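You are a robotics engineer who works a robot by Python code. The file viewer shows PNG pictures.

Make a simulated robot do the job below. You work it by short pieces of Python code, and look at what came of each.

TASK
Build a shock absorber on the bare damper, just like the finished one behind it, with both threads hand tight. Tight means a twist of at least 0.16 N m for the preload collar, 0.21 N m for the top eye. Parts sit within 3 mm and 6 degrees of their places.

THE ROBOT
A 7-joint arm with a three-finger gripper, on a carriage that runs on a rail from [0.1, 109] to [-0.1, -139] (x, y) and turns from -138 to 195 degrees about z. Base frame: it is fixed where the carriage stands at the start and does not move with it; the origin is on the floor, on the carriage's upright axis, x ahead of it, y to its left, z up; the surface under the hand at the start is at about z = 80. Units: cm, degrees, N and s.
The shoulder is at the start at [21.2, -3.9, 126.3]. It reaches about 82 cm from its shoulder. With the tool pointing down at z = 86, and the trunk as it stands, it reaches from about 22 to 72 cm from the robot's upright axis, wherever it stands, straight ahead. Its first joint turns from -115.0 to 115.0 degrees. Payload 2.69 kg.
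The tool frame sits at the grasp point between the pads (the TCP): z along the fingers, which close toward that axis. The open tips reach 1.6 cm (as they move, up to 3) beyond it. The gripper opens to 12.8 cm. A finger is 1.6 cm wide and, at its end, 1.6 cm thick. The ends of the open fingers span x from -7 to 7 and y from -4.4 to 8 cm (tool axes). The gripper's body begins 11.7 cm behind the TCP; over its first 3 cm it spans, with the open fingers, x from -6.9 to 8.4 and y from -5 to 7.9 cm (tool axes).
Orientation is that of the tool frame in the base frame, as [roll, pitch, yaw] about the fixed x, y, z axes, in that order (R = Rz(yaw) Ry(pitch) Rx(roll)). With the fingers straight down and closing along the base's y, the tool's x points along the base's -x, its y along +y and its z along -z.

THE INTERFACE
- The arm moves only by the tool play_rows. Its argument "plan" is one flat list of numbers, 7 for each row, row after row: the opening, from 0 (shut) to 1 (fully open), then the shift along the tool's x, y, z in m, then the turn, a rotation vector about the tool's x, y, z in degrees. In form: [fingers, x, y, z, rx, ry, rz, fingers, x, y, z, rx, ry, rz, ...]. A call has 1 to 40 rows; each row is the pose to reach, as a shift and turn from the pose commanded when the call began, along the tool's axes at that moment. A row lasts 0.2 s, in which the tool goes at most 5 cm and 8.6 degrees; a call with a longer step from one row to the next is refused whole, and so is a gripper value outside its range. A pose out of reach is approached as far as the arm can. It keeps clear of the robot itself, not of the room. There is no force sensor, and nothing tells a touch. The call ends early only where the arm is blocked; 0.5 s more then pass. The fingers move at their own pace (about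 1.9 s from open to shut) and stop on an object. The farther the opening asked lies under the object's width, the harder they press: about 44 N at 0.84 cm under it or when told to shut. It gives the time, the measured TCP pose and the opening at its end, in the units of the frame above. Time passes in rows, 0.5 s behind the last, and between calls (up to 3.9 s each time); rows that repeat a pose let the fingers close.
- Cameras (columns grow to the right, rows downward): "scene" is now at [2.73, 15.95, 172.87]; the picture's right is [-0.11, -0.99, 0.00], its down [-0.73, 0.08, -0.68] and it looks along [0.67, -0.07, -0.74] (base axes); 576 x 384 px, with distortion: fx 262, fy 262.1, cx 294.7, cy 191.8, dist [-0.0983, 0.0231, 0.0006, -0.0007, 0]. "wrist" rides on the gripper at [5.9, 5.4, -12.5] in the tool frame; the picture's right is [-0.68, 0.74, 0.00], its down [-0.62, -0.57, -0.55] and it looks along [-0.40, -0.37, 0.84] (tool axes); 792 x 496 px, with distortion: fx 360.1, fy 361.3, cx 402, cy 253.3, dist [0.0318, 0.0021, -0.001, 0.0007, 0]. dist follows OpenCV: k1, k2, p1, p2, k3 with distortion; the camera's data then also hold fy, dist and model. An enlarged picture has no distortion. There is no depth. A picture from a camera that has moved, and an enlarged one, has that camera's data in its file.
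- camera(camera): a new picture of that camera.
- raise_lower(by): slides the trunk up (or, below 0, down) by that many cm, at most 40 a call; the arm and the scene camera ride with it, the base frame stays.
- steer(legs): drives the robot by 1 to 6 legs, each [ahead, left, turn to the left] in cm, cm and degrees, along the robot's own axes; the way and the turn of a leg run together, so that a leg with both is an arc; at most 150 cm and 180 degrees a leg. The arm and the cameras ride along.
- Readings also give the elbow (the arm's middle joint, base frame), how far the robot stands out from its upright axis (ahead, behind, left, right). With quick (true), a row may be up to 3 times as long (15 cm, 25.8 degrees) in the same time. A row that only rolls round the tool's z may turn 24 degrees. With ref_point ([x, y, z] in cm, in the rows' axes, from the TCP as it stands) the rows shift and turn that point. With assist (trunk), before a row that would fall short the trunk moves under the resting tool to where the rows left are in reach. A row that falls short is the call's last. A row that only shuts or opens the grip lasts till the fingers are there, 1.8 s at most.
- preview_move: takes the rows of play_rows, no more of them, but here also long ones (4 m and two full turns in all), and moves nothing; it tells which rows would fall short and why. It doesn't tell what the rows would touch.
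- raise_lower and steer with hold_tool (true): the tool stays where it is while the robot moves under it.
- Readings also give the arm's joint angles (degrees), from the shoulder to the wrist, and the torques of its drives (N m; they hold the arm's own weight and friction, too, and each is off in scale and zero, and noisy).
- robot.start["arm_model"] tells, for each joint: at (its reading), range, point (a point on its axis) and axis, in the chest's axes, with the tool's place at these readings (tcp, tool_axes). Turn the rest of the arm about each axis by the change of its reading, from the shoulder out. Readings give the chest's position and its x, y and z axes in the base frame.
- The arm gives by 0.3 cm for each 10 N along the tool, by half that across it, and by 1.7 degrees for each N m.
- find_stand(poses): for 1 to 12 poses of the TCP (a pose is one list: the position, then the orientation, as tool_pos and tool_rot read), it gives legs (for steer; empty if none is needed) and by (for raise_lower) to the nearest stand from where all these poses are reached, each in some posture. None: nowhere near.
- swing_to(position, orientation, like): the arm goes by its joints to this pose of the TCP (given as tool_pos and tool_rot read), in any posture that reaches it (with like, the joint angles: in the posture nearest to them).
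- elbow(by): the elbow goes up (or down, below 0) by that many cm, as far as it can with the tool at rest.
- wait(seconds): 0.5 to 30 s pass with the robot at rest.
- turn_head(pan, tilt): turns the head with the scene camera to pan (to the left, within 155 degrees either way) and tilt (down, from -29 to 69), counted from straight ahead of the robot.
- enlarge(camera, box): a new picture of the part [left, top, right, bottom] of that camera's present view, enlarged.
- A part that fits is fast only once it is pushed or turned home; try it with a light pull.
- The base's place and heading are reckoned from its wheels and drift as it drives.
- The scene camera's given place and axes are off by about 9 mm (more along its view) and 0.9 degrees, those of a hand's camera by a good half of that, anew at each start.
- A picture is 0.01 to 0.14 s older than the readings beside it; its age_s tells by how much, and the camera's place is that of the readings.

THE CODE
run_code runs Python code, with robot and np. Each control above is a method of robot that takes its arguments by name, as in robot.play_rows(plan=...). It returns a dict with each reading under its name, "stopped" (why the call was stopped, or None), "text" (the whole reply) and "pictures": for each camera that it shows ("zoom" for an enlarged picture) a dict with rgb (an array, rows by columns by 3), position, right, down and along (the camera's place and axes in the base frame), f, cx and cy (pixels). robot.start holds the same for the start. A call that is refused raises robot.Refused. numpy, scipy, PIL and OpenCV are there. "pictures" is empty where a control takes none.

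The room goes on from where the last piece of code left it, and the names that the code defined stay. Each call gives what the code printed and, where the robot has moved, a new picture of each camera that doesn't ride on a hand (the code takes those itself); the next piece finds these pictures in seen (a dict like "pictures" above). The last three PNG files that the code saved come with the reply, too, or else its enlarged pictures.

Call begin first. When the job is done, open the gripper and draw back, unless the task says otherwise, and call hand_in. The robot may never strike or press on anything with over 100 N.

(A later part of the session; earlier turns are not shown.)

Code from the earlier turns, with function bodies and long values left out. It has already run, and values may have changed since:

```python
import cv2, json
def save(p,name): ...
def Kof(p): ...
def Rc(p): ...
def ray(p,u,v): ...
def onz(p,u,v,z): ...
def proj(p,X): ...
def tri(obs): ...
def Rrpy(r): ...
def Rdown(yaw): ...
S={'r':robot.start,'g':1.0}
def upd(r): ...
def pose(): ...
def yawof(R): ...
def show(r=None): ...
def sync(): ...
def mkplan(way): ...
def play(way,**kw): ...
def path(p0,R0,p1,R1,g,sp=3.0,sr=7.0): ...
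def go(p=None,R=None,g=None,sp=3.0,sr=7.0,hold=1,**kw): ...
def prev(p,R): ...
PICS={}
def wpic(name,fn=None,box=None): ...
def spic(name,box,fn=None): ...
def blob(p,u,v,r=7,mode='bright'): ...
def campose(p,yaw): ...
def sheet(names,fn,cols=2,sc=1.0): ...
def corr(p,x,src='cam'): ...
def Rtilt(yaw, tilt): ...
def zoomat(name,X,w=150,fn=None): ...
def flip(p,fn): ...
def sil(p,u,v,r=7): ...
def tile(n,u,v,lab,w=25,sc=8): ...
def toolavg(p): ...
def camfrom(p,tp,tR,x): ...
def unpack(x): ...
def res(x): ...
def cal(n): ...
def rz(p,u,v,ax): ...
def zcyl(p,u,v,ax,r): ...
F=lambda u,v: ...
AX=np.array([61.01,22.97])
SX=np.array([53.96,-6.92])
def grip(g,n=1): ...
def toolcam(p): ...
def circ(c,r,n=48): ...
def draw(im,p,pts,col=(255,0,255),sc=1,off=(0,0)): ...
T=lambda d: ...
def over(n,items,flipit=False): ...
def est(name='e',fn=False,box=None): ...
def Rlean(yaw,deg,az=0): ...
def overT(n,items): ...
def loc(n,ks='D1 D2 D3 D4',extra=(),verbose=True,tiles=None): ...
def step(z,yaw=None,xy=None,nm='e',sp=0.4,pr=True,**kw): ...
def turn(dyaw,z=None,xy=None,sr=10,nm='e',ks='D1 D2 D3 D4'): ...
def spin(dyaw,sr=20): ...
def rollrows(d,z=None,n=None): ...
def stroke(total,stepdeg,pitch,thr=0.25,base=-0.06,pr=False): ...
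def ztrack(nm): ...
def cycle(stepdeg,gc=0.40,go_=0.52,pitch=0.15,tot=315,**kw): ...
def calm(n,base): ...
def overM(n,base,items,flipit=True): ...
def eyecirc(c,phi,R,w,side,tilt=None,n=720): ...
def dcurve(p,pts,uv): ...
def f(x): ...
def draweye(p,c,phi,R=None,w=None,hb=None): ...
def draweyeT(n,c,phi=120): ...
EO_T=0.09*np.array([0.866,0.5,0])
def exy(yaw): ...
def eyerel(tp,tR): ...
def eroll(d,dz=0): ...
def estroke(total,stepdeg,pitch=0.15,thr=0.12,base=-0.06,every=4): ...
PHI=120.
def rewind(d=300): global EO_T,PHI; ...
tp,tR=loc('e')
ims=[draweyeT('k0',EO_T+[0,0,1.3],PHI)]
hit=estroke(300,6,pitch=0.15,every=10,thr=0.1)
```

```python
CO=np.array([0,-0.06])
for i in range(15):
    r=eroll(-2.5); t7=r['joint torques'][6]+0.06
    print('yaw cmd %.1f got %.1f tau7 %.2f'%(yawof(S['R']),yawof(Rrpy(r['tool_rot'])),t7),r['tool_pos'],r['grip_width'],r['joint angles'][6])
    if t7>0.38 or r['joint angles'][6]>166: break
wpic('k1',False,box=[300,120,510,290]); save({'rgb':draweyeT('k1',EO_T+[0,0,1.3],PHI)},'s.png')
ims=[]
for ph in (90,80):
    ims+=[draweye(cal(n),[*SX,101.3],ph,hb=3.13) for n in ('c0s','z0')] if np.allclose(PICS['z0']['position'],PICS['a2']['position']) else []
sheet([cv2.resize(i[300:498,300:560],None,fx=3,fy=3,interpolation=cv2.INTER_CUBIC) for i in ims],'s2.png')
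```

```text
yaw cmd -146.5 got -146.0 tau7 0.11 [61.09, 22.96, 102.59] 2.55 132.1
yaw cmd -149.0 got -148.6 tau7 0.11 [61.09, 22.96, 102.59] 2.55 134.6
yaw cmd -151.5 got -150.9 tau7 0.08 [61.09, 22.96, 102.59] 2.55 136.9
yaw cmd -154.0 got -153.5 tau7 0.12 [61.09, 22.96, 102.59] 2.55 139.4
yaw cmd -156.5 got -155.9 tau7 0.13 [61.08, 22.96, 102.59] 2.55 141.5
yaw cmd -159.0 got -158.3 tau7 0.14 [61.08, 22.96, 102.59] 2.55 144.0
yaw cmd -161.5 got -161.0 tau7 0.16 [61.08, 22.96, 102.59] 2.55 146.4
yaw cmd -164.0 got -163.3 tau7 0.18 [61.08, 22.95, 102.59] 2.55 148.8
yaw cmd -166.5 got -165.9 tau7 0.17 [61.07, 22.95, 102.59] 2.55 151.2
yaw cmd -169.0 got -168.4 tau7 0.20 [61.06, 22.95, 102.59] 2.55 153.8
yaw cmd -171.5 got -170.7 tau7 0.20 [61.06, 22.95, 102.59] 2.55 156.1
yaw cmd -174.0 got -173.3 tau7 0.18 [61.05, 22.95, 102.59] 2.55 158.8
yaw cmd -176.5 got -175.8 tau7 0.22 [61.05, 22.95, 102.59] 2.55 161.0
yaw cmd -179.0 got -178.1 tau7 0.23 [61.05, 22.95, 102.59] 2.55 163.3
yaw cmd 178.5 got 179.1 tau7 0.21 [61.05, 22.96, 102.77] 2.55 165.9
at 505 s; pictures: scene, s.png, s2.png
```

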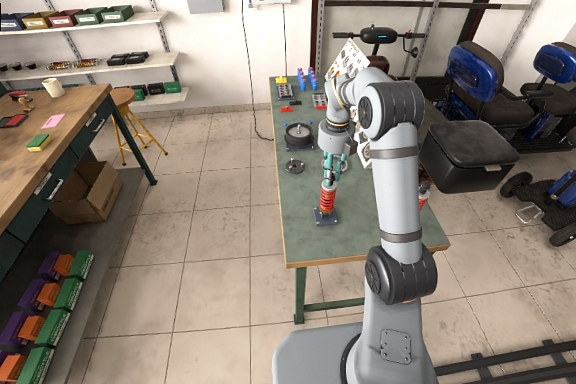

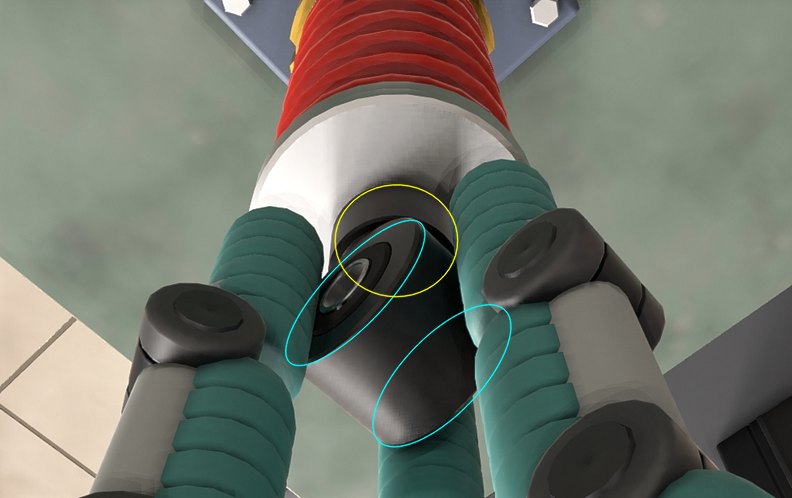

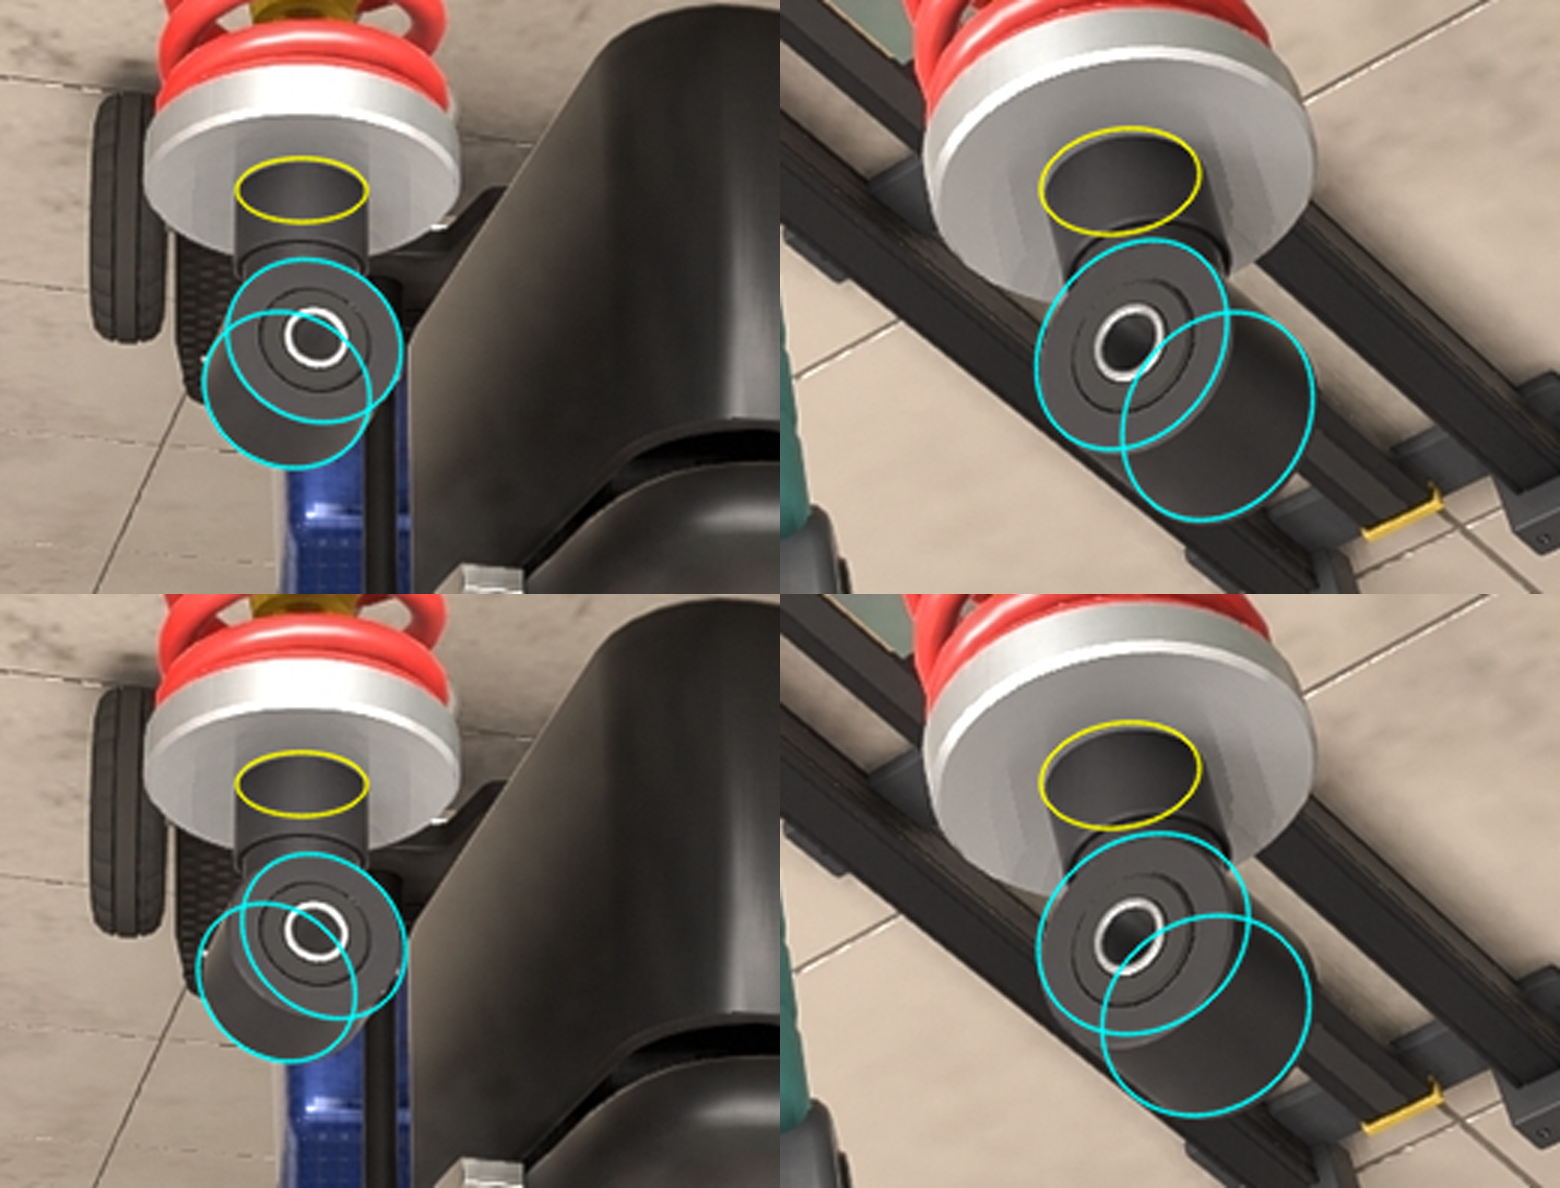

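```python
rewind(180); y=yawof(S['R']); print(y,EO_T,PHI)
wpic('e',False); tp,tR=loc('e'); print(eyerel(tp,tR))
CO=CO-0.8*eyerel(tp,tR)[:2]; go(np.r_[exy(y),S['p'][2]],sp=0.2)
grip(0.24,1); grip(0.14,2); show(); wpic('k0',False,box=[300,120,510,290]); ims=[draweyeT('k0',EO_T+[0,0,1.3],PHI)]
for i in range(29):
    r=eroll(-3); t7=r['joint torques'][6]+0.06
    print('yaw cmd %.1f got %.1f tau7 %.2f'%(yawof(S['R']),yawof(Rrpy(r['tool_rot'])),t7),r['tool_pos'],r['grip_width'],r['joint torques'][:3])
    if t7>0.5: break
wpic('k1',False,box=[300,120,510,290]); ims.append(draweyeT('k1',EO_T+[0,0,1.3],PHI)); sheet(ims,'s.png')
```

```text
-1.5000000000000224 [ 0.   -0.09  0.  ] 0.0007277808273471464
e map [ 61.07  23.08 102.8 ] rel AX [0.06 0.11] map-odo [-0.12  0.07  0.02] map-cmd [0.06 0.08 0.27] tilt [ 0.39 -0.03] yaw -1.5 ['D1', 'D2', 'D4'] rms 0.08
[ 0.09  0.02 98.35]
t 512.3 pos [61.08, 23.09, 102.76] rot [-180.0, 0.4, 178.3] yaw -1.7 grip 2.53 stop None 
   q [29.9, -38.6, 34.3, 81.4, -21.2, 75.3, -10.8] tau [0.18, -1.56, -14.04, -3.78, 0.28, 0.64, -0.1]
yaw cmd -4.5 got -3.7 tau7 0.25 [61.08, 23.1, 102.76] 2.53 [0.7, -1.1, -14.4]
yaw cmd -7.5 got -6.5 tau7 0.26 [61.08, 23.09, 102.76] 2.53 [0.39, -0.98, -14.41]
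yaw cmd -10.5 got -9.6 tau7 0.21 [61.09, 23.09, 102.76] 2.53 [0.2, -1.03, -14.69]
yaw cmd -13.5 got -12.7 tau7 0.23 [61.09, 23.09, 102.76] 2.53 [0.31, -1.08, -14.45]
yaw cmd -16.5 got -15.4 tau7 0.24 [61.09, 23.09, 102.76] 2.53 [0.45, -0.97, -14.43]
yaw cmd -19.5 got -18.5 tau7 0.26 [61.1, 23.09, 102.75] 2.53 [0.69, -1.02, -14.38]
yaw cmd -22.5 got -21.6 tau7 0.30 [61.1, 23.08, 102.75] 2.53 [0.49, -0.68, -14.28]
yaw cmd -25.5 got -24.5 tau7 0.27 [61.1, 23.08, 102.75] 2.53 [0.46, -0.87, -14.47]
yaw cmd -28.5 got -27.4 tau7 0.29 [61.11, 23.08, 102.75] 2.53 [0.36, -1.09, -14.38]
yaw cmd -31.5 got -30.7 tau7 0.32 [61.11, 23.07, 102.75] 2.53 [0.68, -0.98, -14.52]
yaw cmd -34.5 got -33.2 tau7 0.33 [61.11, 23.07, 102.75] 2.53 [0.37, -1.14, -14.43]
yaw cmd -37.5 got -36.8 tau7 0.34 [61.11, 23.07, 102.75] 2.53 [0.15, -1.29, -14.41]
yaw cmd -40.5 got -39.2 tau7 0.37 [61.11, 23.06, 102.75] 2.53 [0.17, -1.45, -14.4]
yaw cmd -43.5 got -42.7 tau7 0.32 [61.12, 23.06, 102.75] 2.53 [0.63, -1.17, -14.27]
yaw cmd -46.5 got -45.6 tau7 0.34 [61.12, 23.06, 102.75] 2.53 [0.06, -1.38, -14.42]
yaw cmd -49.5 got -48.3 tau7 0.38 [61.12, 23.05, 102.75] 2.53 [-0.14, -1.38, -14.5]
yaw cmd -52.5 got -51.6 tau7 0.35 [61.12, 23.04, 102.75] 2.53 [0.27, -1.25, -14.35]
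yaw cmd -55.5 got -54.3 tau7 0.34 [61.13, 23.04, 102.75] 2.53 [-0.39, -1.31, -14.28]
yaw cmd -58.5 got -57.5 tau7 0.42 [61.13, 23.04, 102.75] 2.53 [0.15, -1.52, -14.37]
yaw cmd -61.5 got -60.2 tau7 0.40 [61.03, 23.0, 102.7] 2.53 [-0.36, -1.17, -14.21]
yaw cmd -64.5 got -63.4 tau7 0.43 [61.03, 23.0, 102.69] 2.53 [-0.19, -1.24, -14.07]
yaw cmd -67.5 got -66.3 tau7 0.44 [61.03, 22.99, 102.69] 2.53 [-0.1, -1.07, -13.89]
yaw cmd -70.5 got -69.5 tau7 0.46 [61.03, 22.99, 102.69] 2.53 [-0.22, -1.25, -13.95]
yaw cmd -73.5 got -72.3 tau7 0.42 [61.04, 22.98, 102.69] 2.53 [0.42, -1.38, -13.84]
yaw cmd -76.5 got -75.5 tau7 0.49 [61.03, 22.97, 102.69] 2.53 [-0.24, -1.21, -13.81]
yaw cmd -79.5 got -78.4 tau7 0.47 [61.03, 22.97, 102.69] 2.53 [0.07, -1.59, -14.1]
yaw cmd -82.5 got -81.2 tau7 0.48 [61.03, 22.96, 102.69] 2.53 [-0.28, -1.54, -14.02]
yaw cmd -85.5 got -84.2 tau7 0.50 [61.03, 22.96, 102.69] 2.53 [-0.31, -1.35, -14.05]
yaw cmd -88.5 got -87.0 tau7 0.50 [61.03, 22.95, 102.69] 2.53 [-0.28, -1.24, -14.33]
at 526 s; pictures: scene, s.png
```

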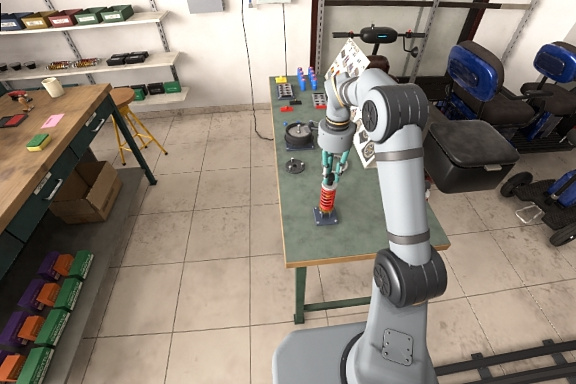

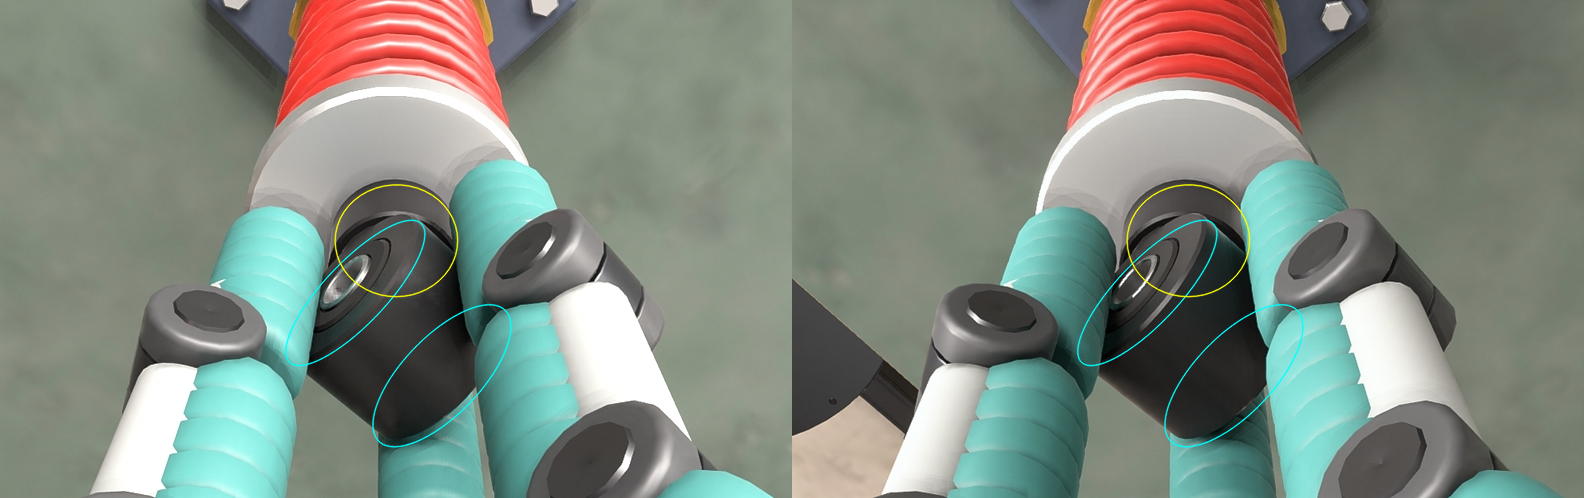

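```python
for i in range(2):
    r=eroll(-3); t7=r['joint torques'][6]+0.06
    print('yaw cmd %.1f got %.1f tau7 %.2f'%(yawof(S['R']),yawof(Rrpy(r['tool_rot'])),t7),r['tool_pos'],r['grip_width'])
    if t7>0.62: break
eroll(1.0); grip(0.5,2); show()
go(np.r_[AX,110],sp=1.5); sync(); ims=[]
for nm,yw in (('m0',-90),('m1',-45),('m2',45)):
    go(np.r_[AX,110],yw,g=0.8,hold=2); wpic(nm,False); loc(nm); zoomat(nm+'z',[*AX,100.3],w=150,fn=False)
    ims.append(draweye(calm(nm+'z',nm),[*AX,101.3],90,hb=3.13))
sheet(ims,'s.png')
```

```text
yaw cmd -91.5 got -90.0 tau7 0.52 [60.99, 23.01, 102.82] 2.53
yaw cmd -94.5 got -93.0 tau7 0.50 [60.99, 23.01, 102.82] 2.53
t 528.7 pos [60.91, 23.05, 102.74] rot [179.7, 0.2, 86.8] yaw -93.2 grip 6.45 stop None 
   q [25.3, -32.6, 32.9, 83.7, -21.1, 74.5, 79.9] tau [0.67, -1.18, -14.25, -4.59, 0.02, -0.1, -0.12]
m0 map [ 61.04  22.88 109.97] rel AX [ 0.03 -0.09] map-odo [-0.11  0.03  0.02] map-cmd [ 0.03 -0.09 -0.03] tilt [0.05 0.1 ] yaw -90.3 ['D1', 'D3'] rms 0.09
m1 map [ 61.02  22.92 109.94] rel AX [ 0.01 -0.05] map-odo [0.07 0.02 0.  ] map-cmd [ 0.01 -0.05 -0.06] tilt [-0.02 -0.03] yaw -45.2 ['D1', 'D4'] rms 0.02
m2 map [ 60.98  22.92 110.14] rel AX [-0.03 -0.05] map-odo [-0.07  0.04 -0.01] map-cmd [-0.03 -0.05  0.14] tilt [-0.16  0.09] yaw 44.8 ['D1', 'D2'] rms 0.04
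at 536 s; pictures: scene, s.png
```

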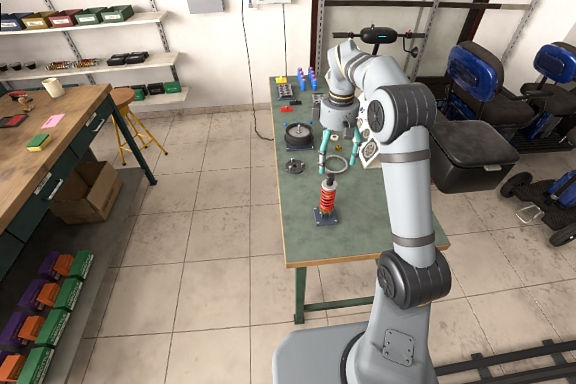

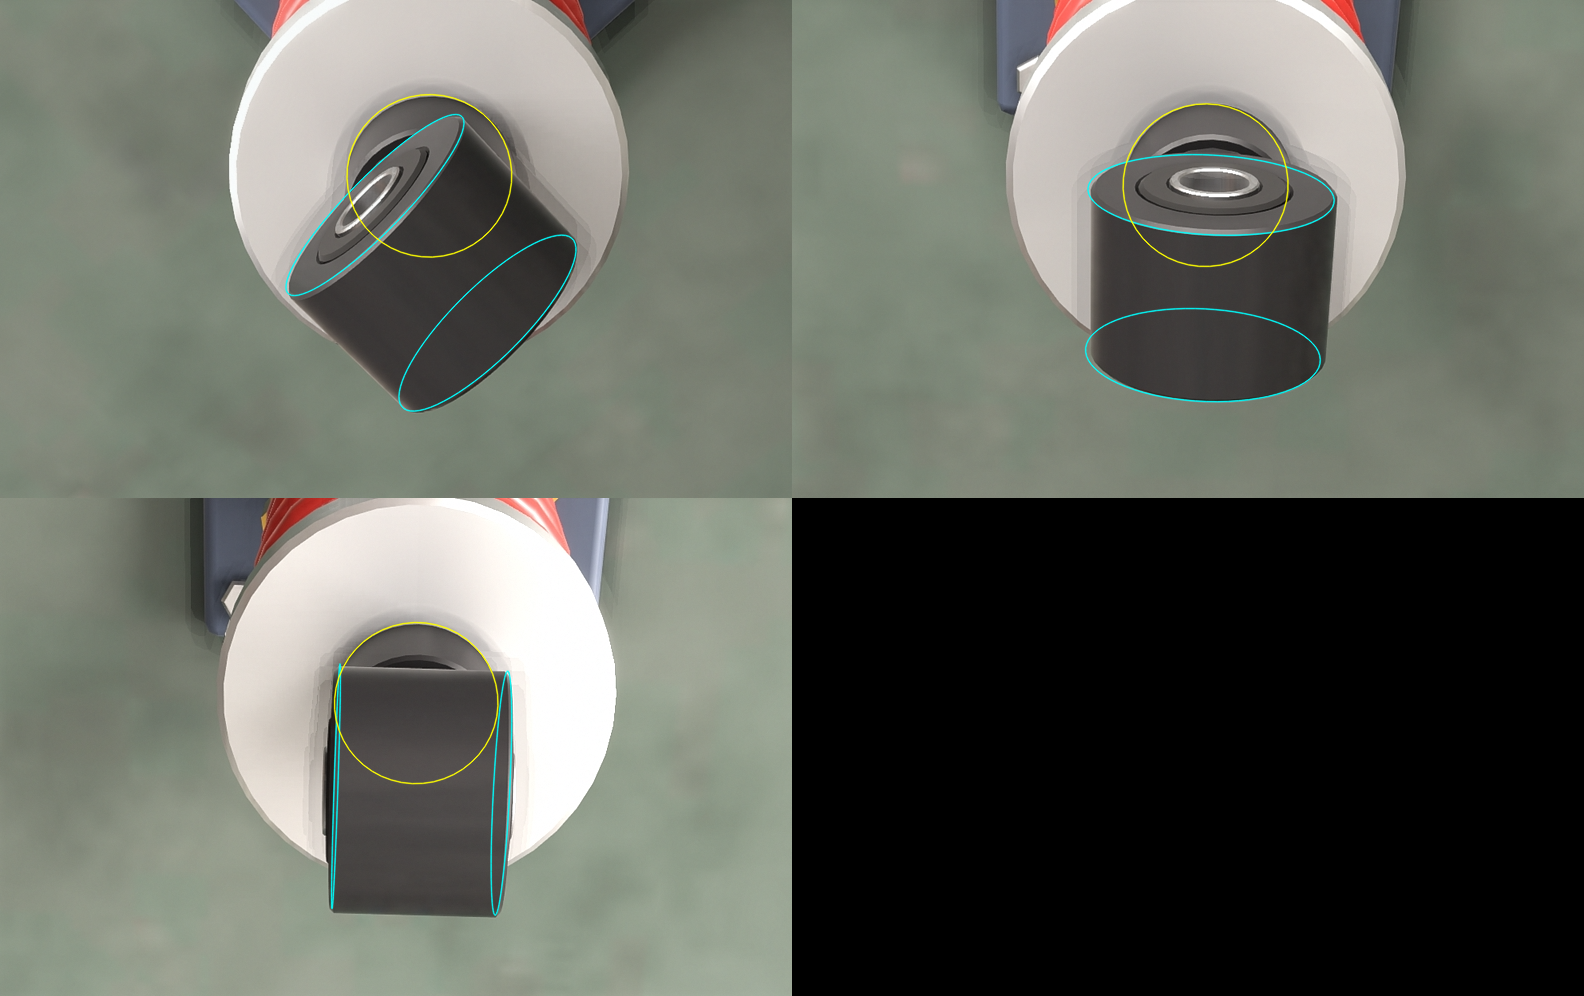

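```python
go([58,27,113],0,g=1.0); go([52,36,113],Rtilt(-5,15)); go([50,38,110],Rtilt(-5,30)); go([49,38,95],Rtilt(-5,38),hold=2); show()
wpic('n0',False); zoomat('n0a',[*AX,92],w=470,fn=False); zoomat('n0b',[*SX,92],w=300,fn=False); zoomat('n0c',[*AX,86],w=140,fn=False); zoomat('n0d',[*AX,96],w=200,fn=False)
lv=lambda c:[(c,85.72,2.68),(c,86.9,2.68),(c,97.35,2.6),(c,98.15,2.6)]
sheet([over('n0a',[],1),over('n0b',[],1),over('n0c',lv(AX),1),over('n0d',lv(AX),1)],'s.png')
```

```text
t 542.8 pos [48.92, 38.05, 95.15] rot [-152.3, 26.8, -178.3] yaw -11.6 grip 12.78 stop None 
   q [20.1, -82.3, 40.1, 110.6, -62.5, 63.2, 85.6] tau [0.91, -1.12, -13.66, -2.38, -0.48, 0.5, -0.16]
at 543 s; pictures: scene, s.png
```

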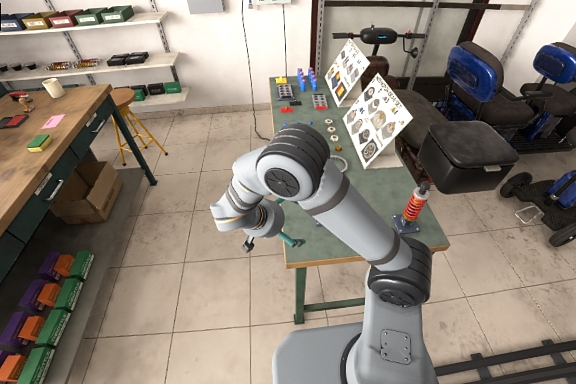

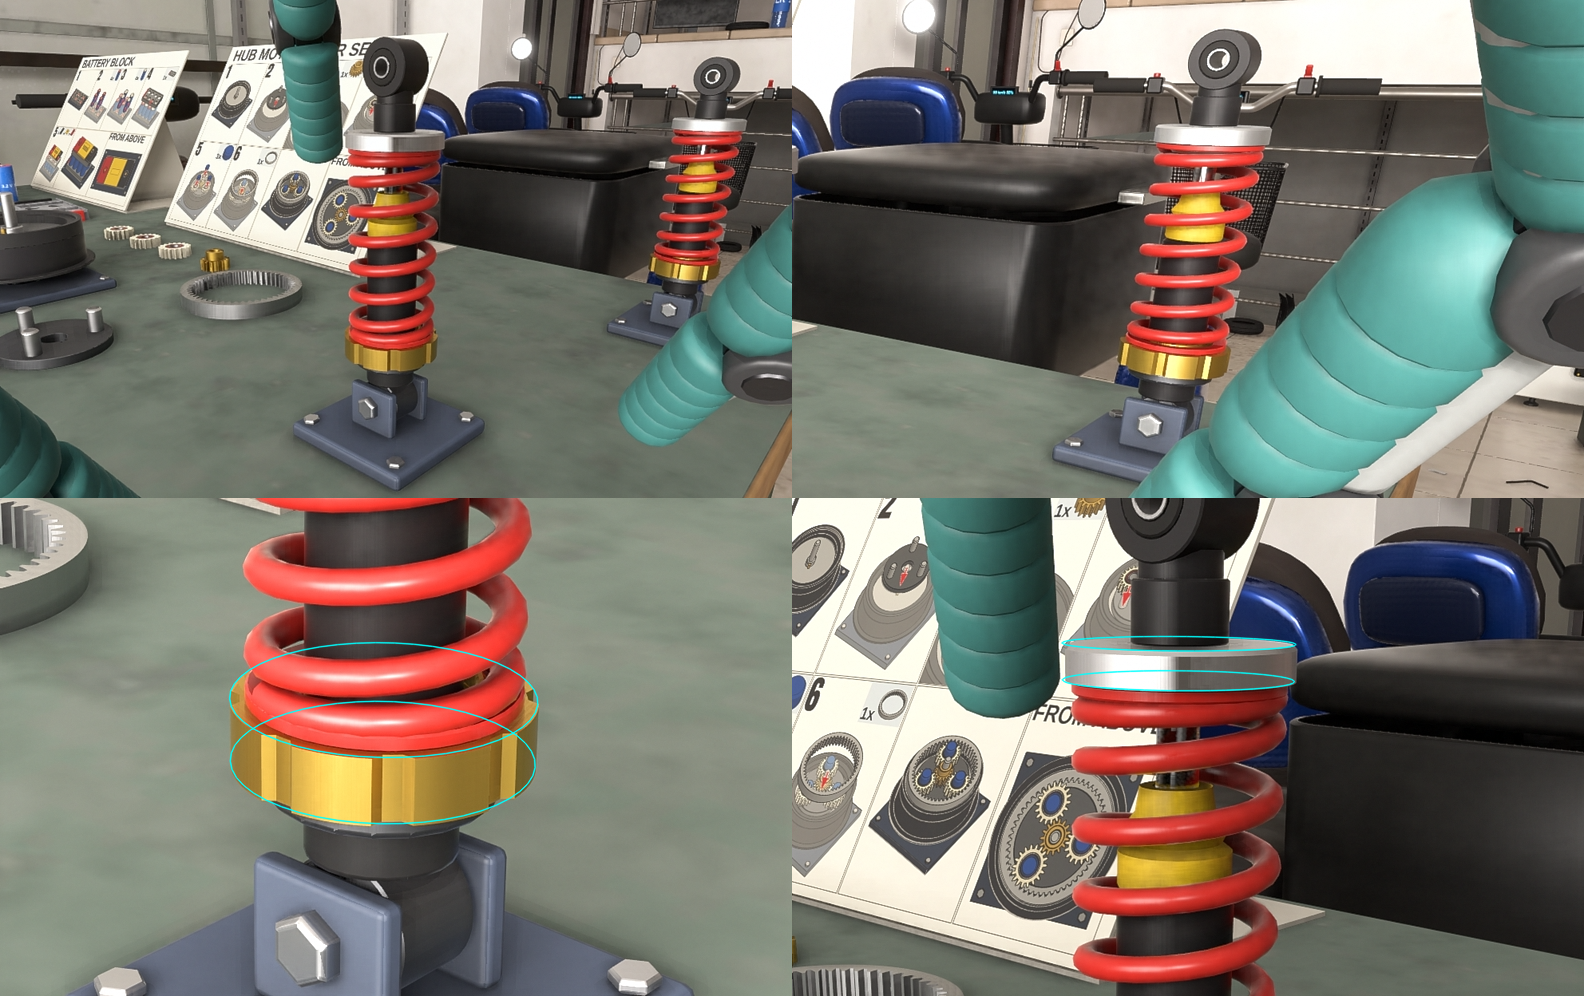

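```python
go([48,38,108],Rtilt(-5,22)); go([46,42,118],0,g=1.0,hold=2); show()
robot.wait(seconds=2)
spic('sz',[255,45,465,275]); wpic('fin');
```

```text
t 545.7 pos [46.02, 41.96, 118.13] rot [179.5, -0.1, -179.9] yaw 0.1 grip 12.78 stop None 
   q [14.6, -54.9, 11.4, 81.2, -32.9, 105.4, 6.8] tau [0.56, -1.19, -10.16, -4.5, -0.03, -0.14, -0.09]
at 548 s; pictures: scene, sz.png, fin.png
```

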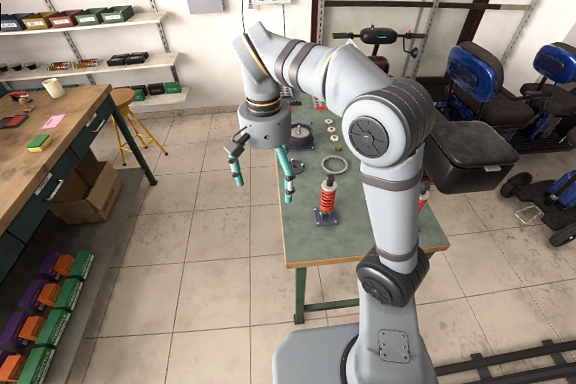

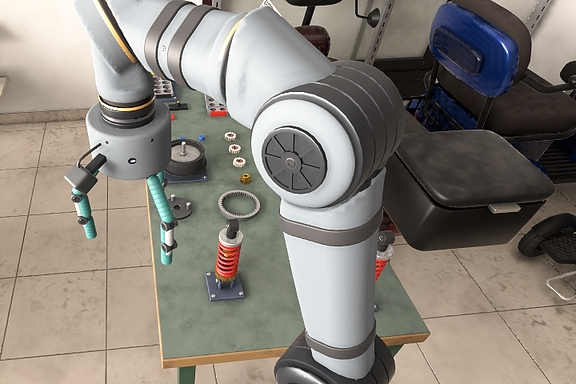

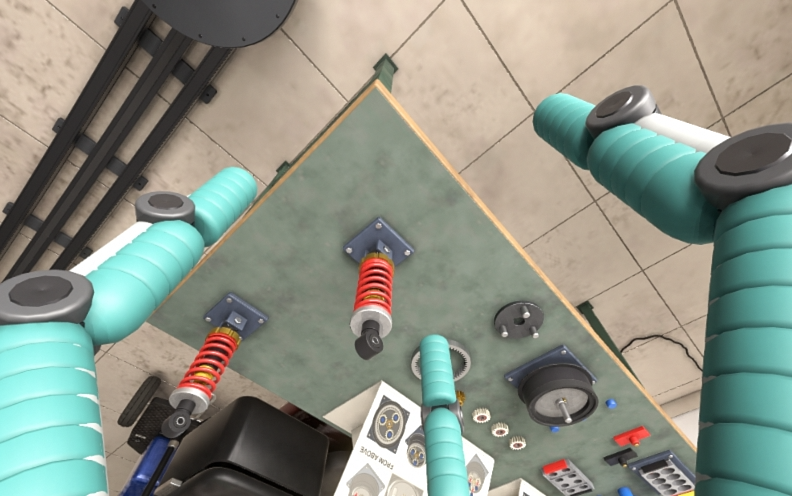

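Request:
hand_in()

```text
Handed in.
```

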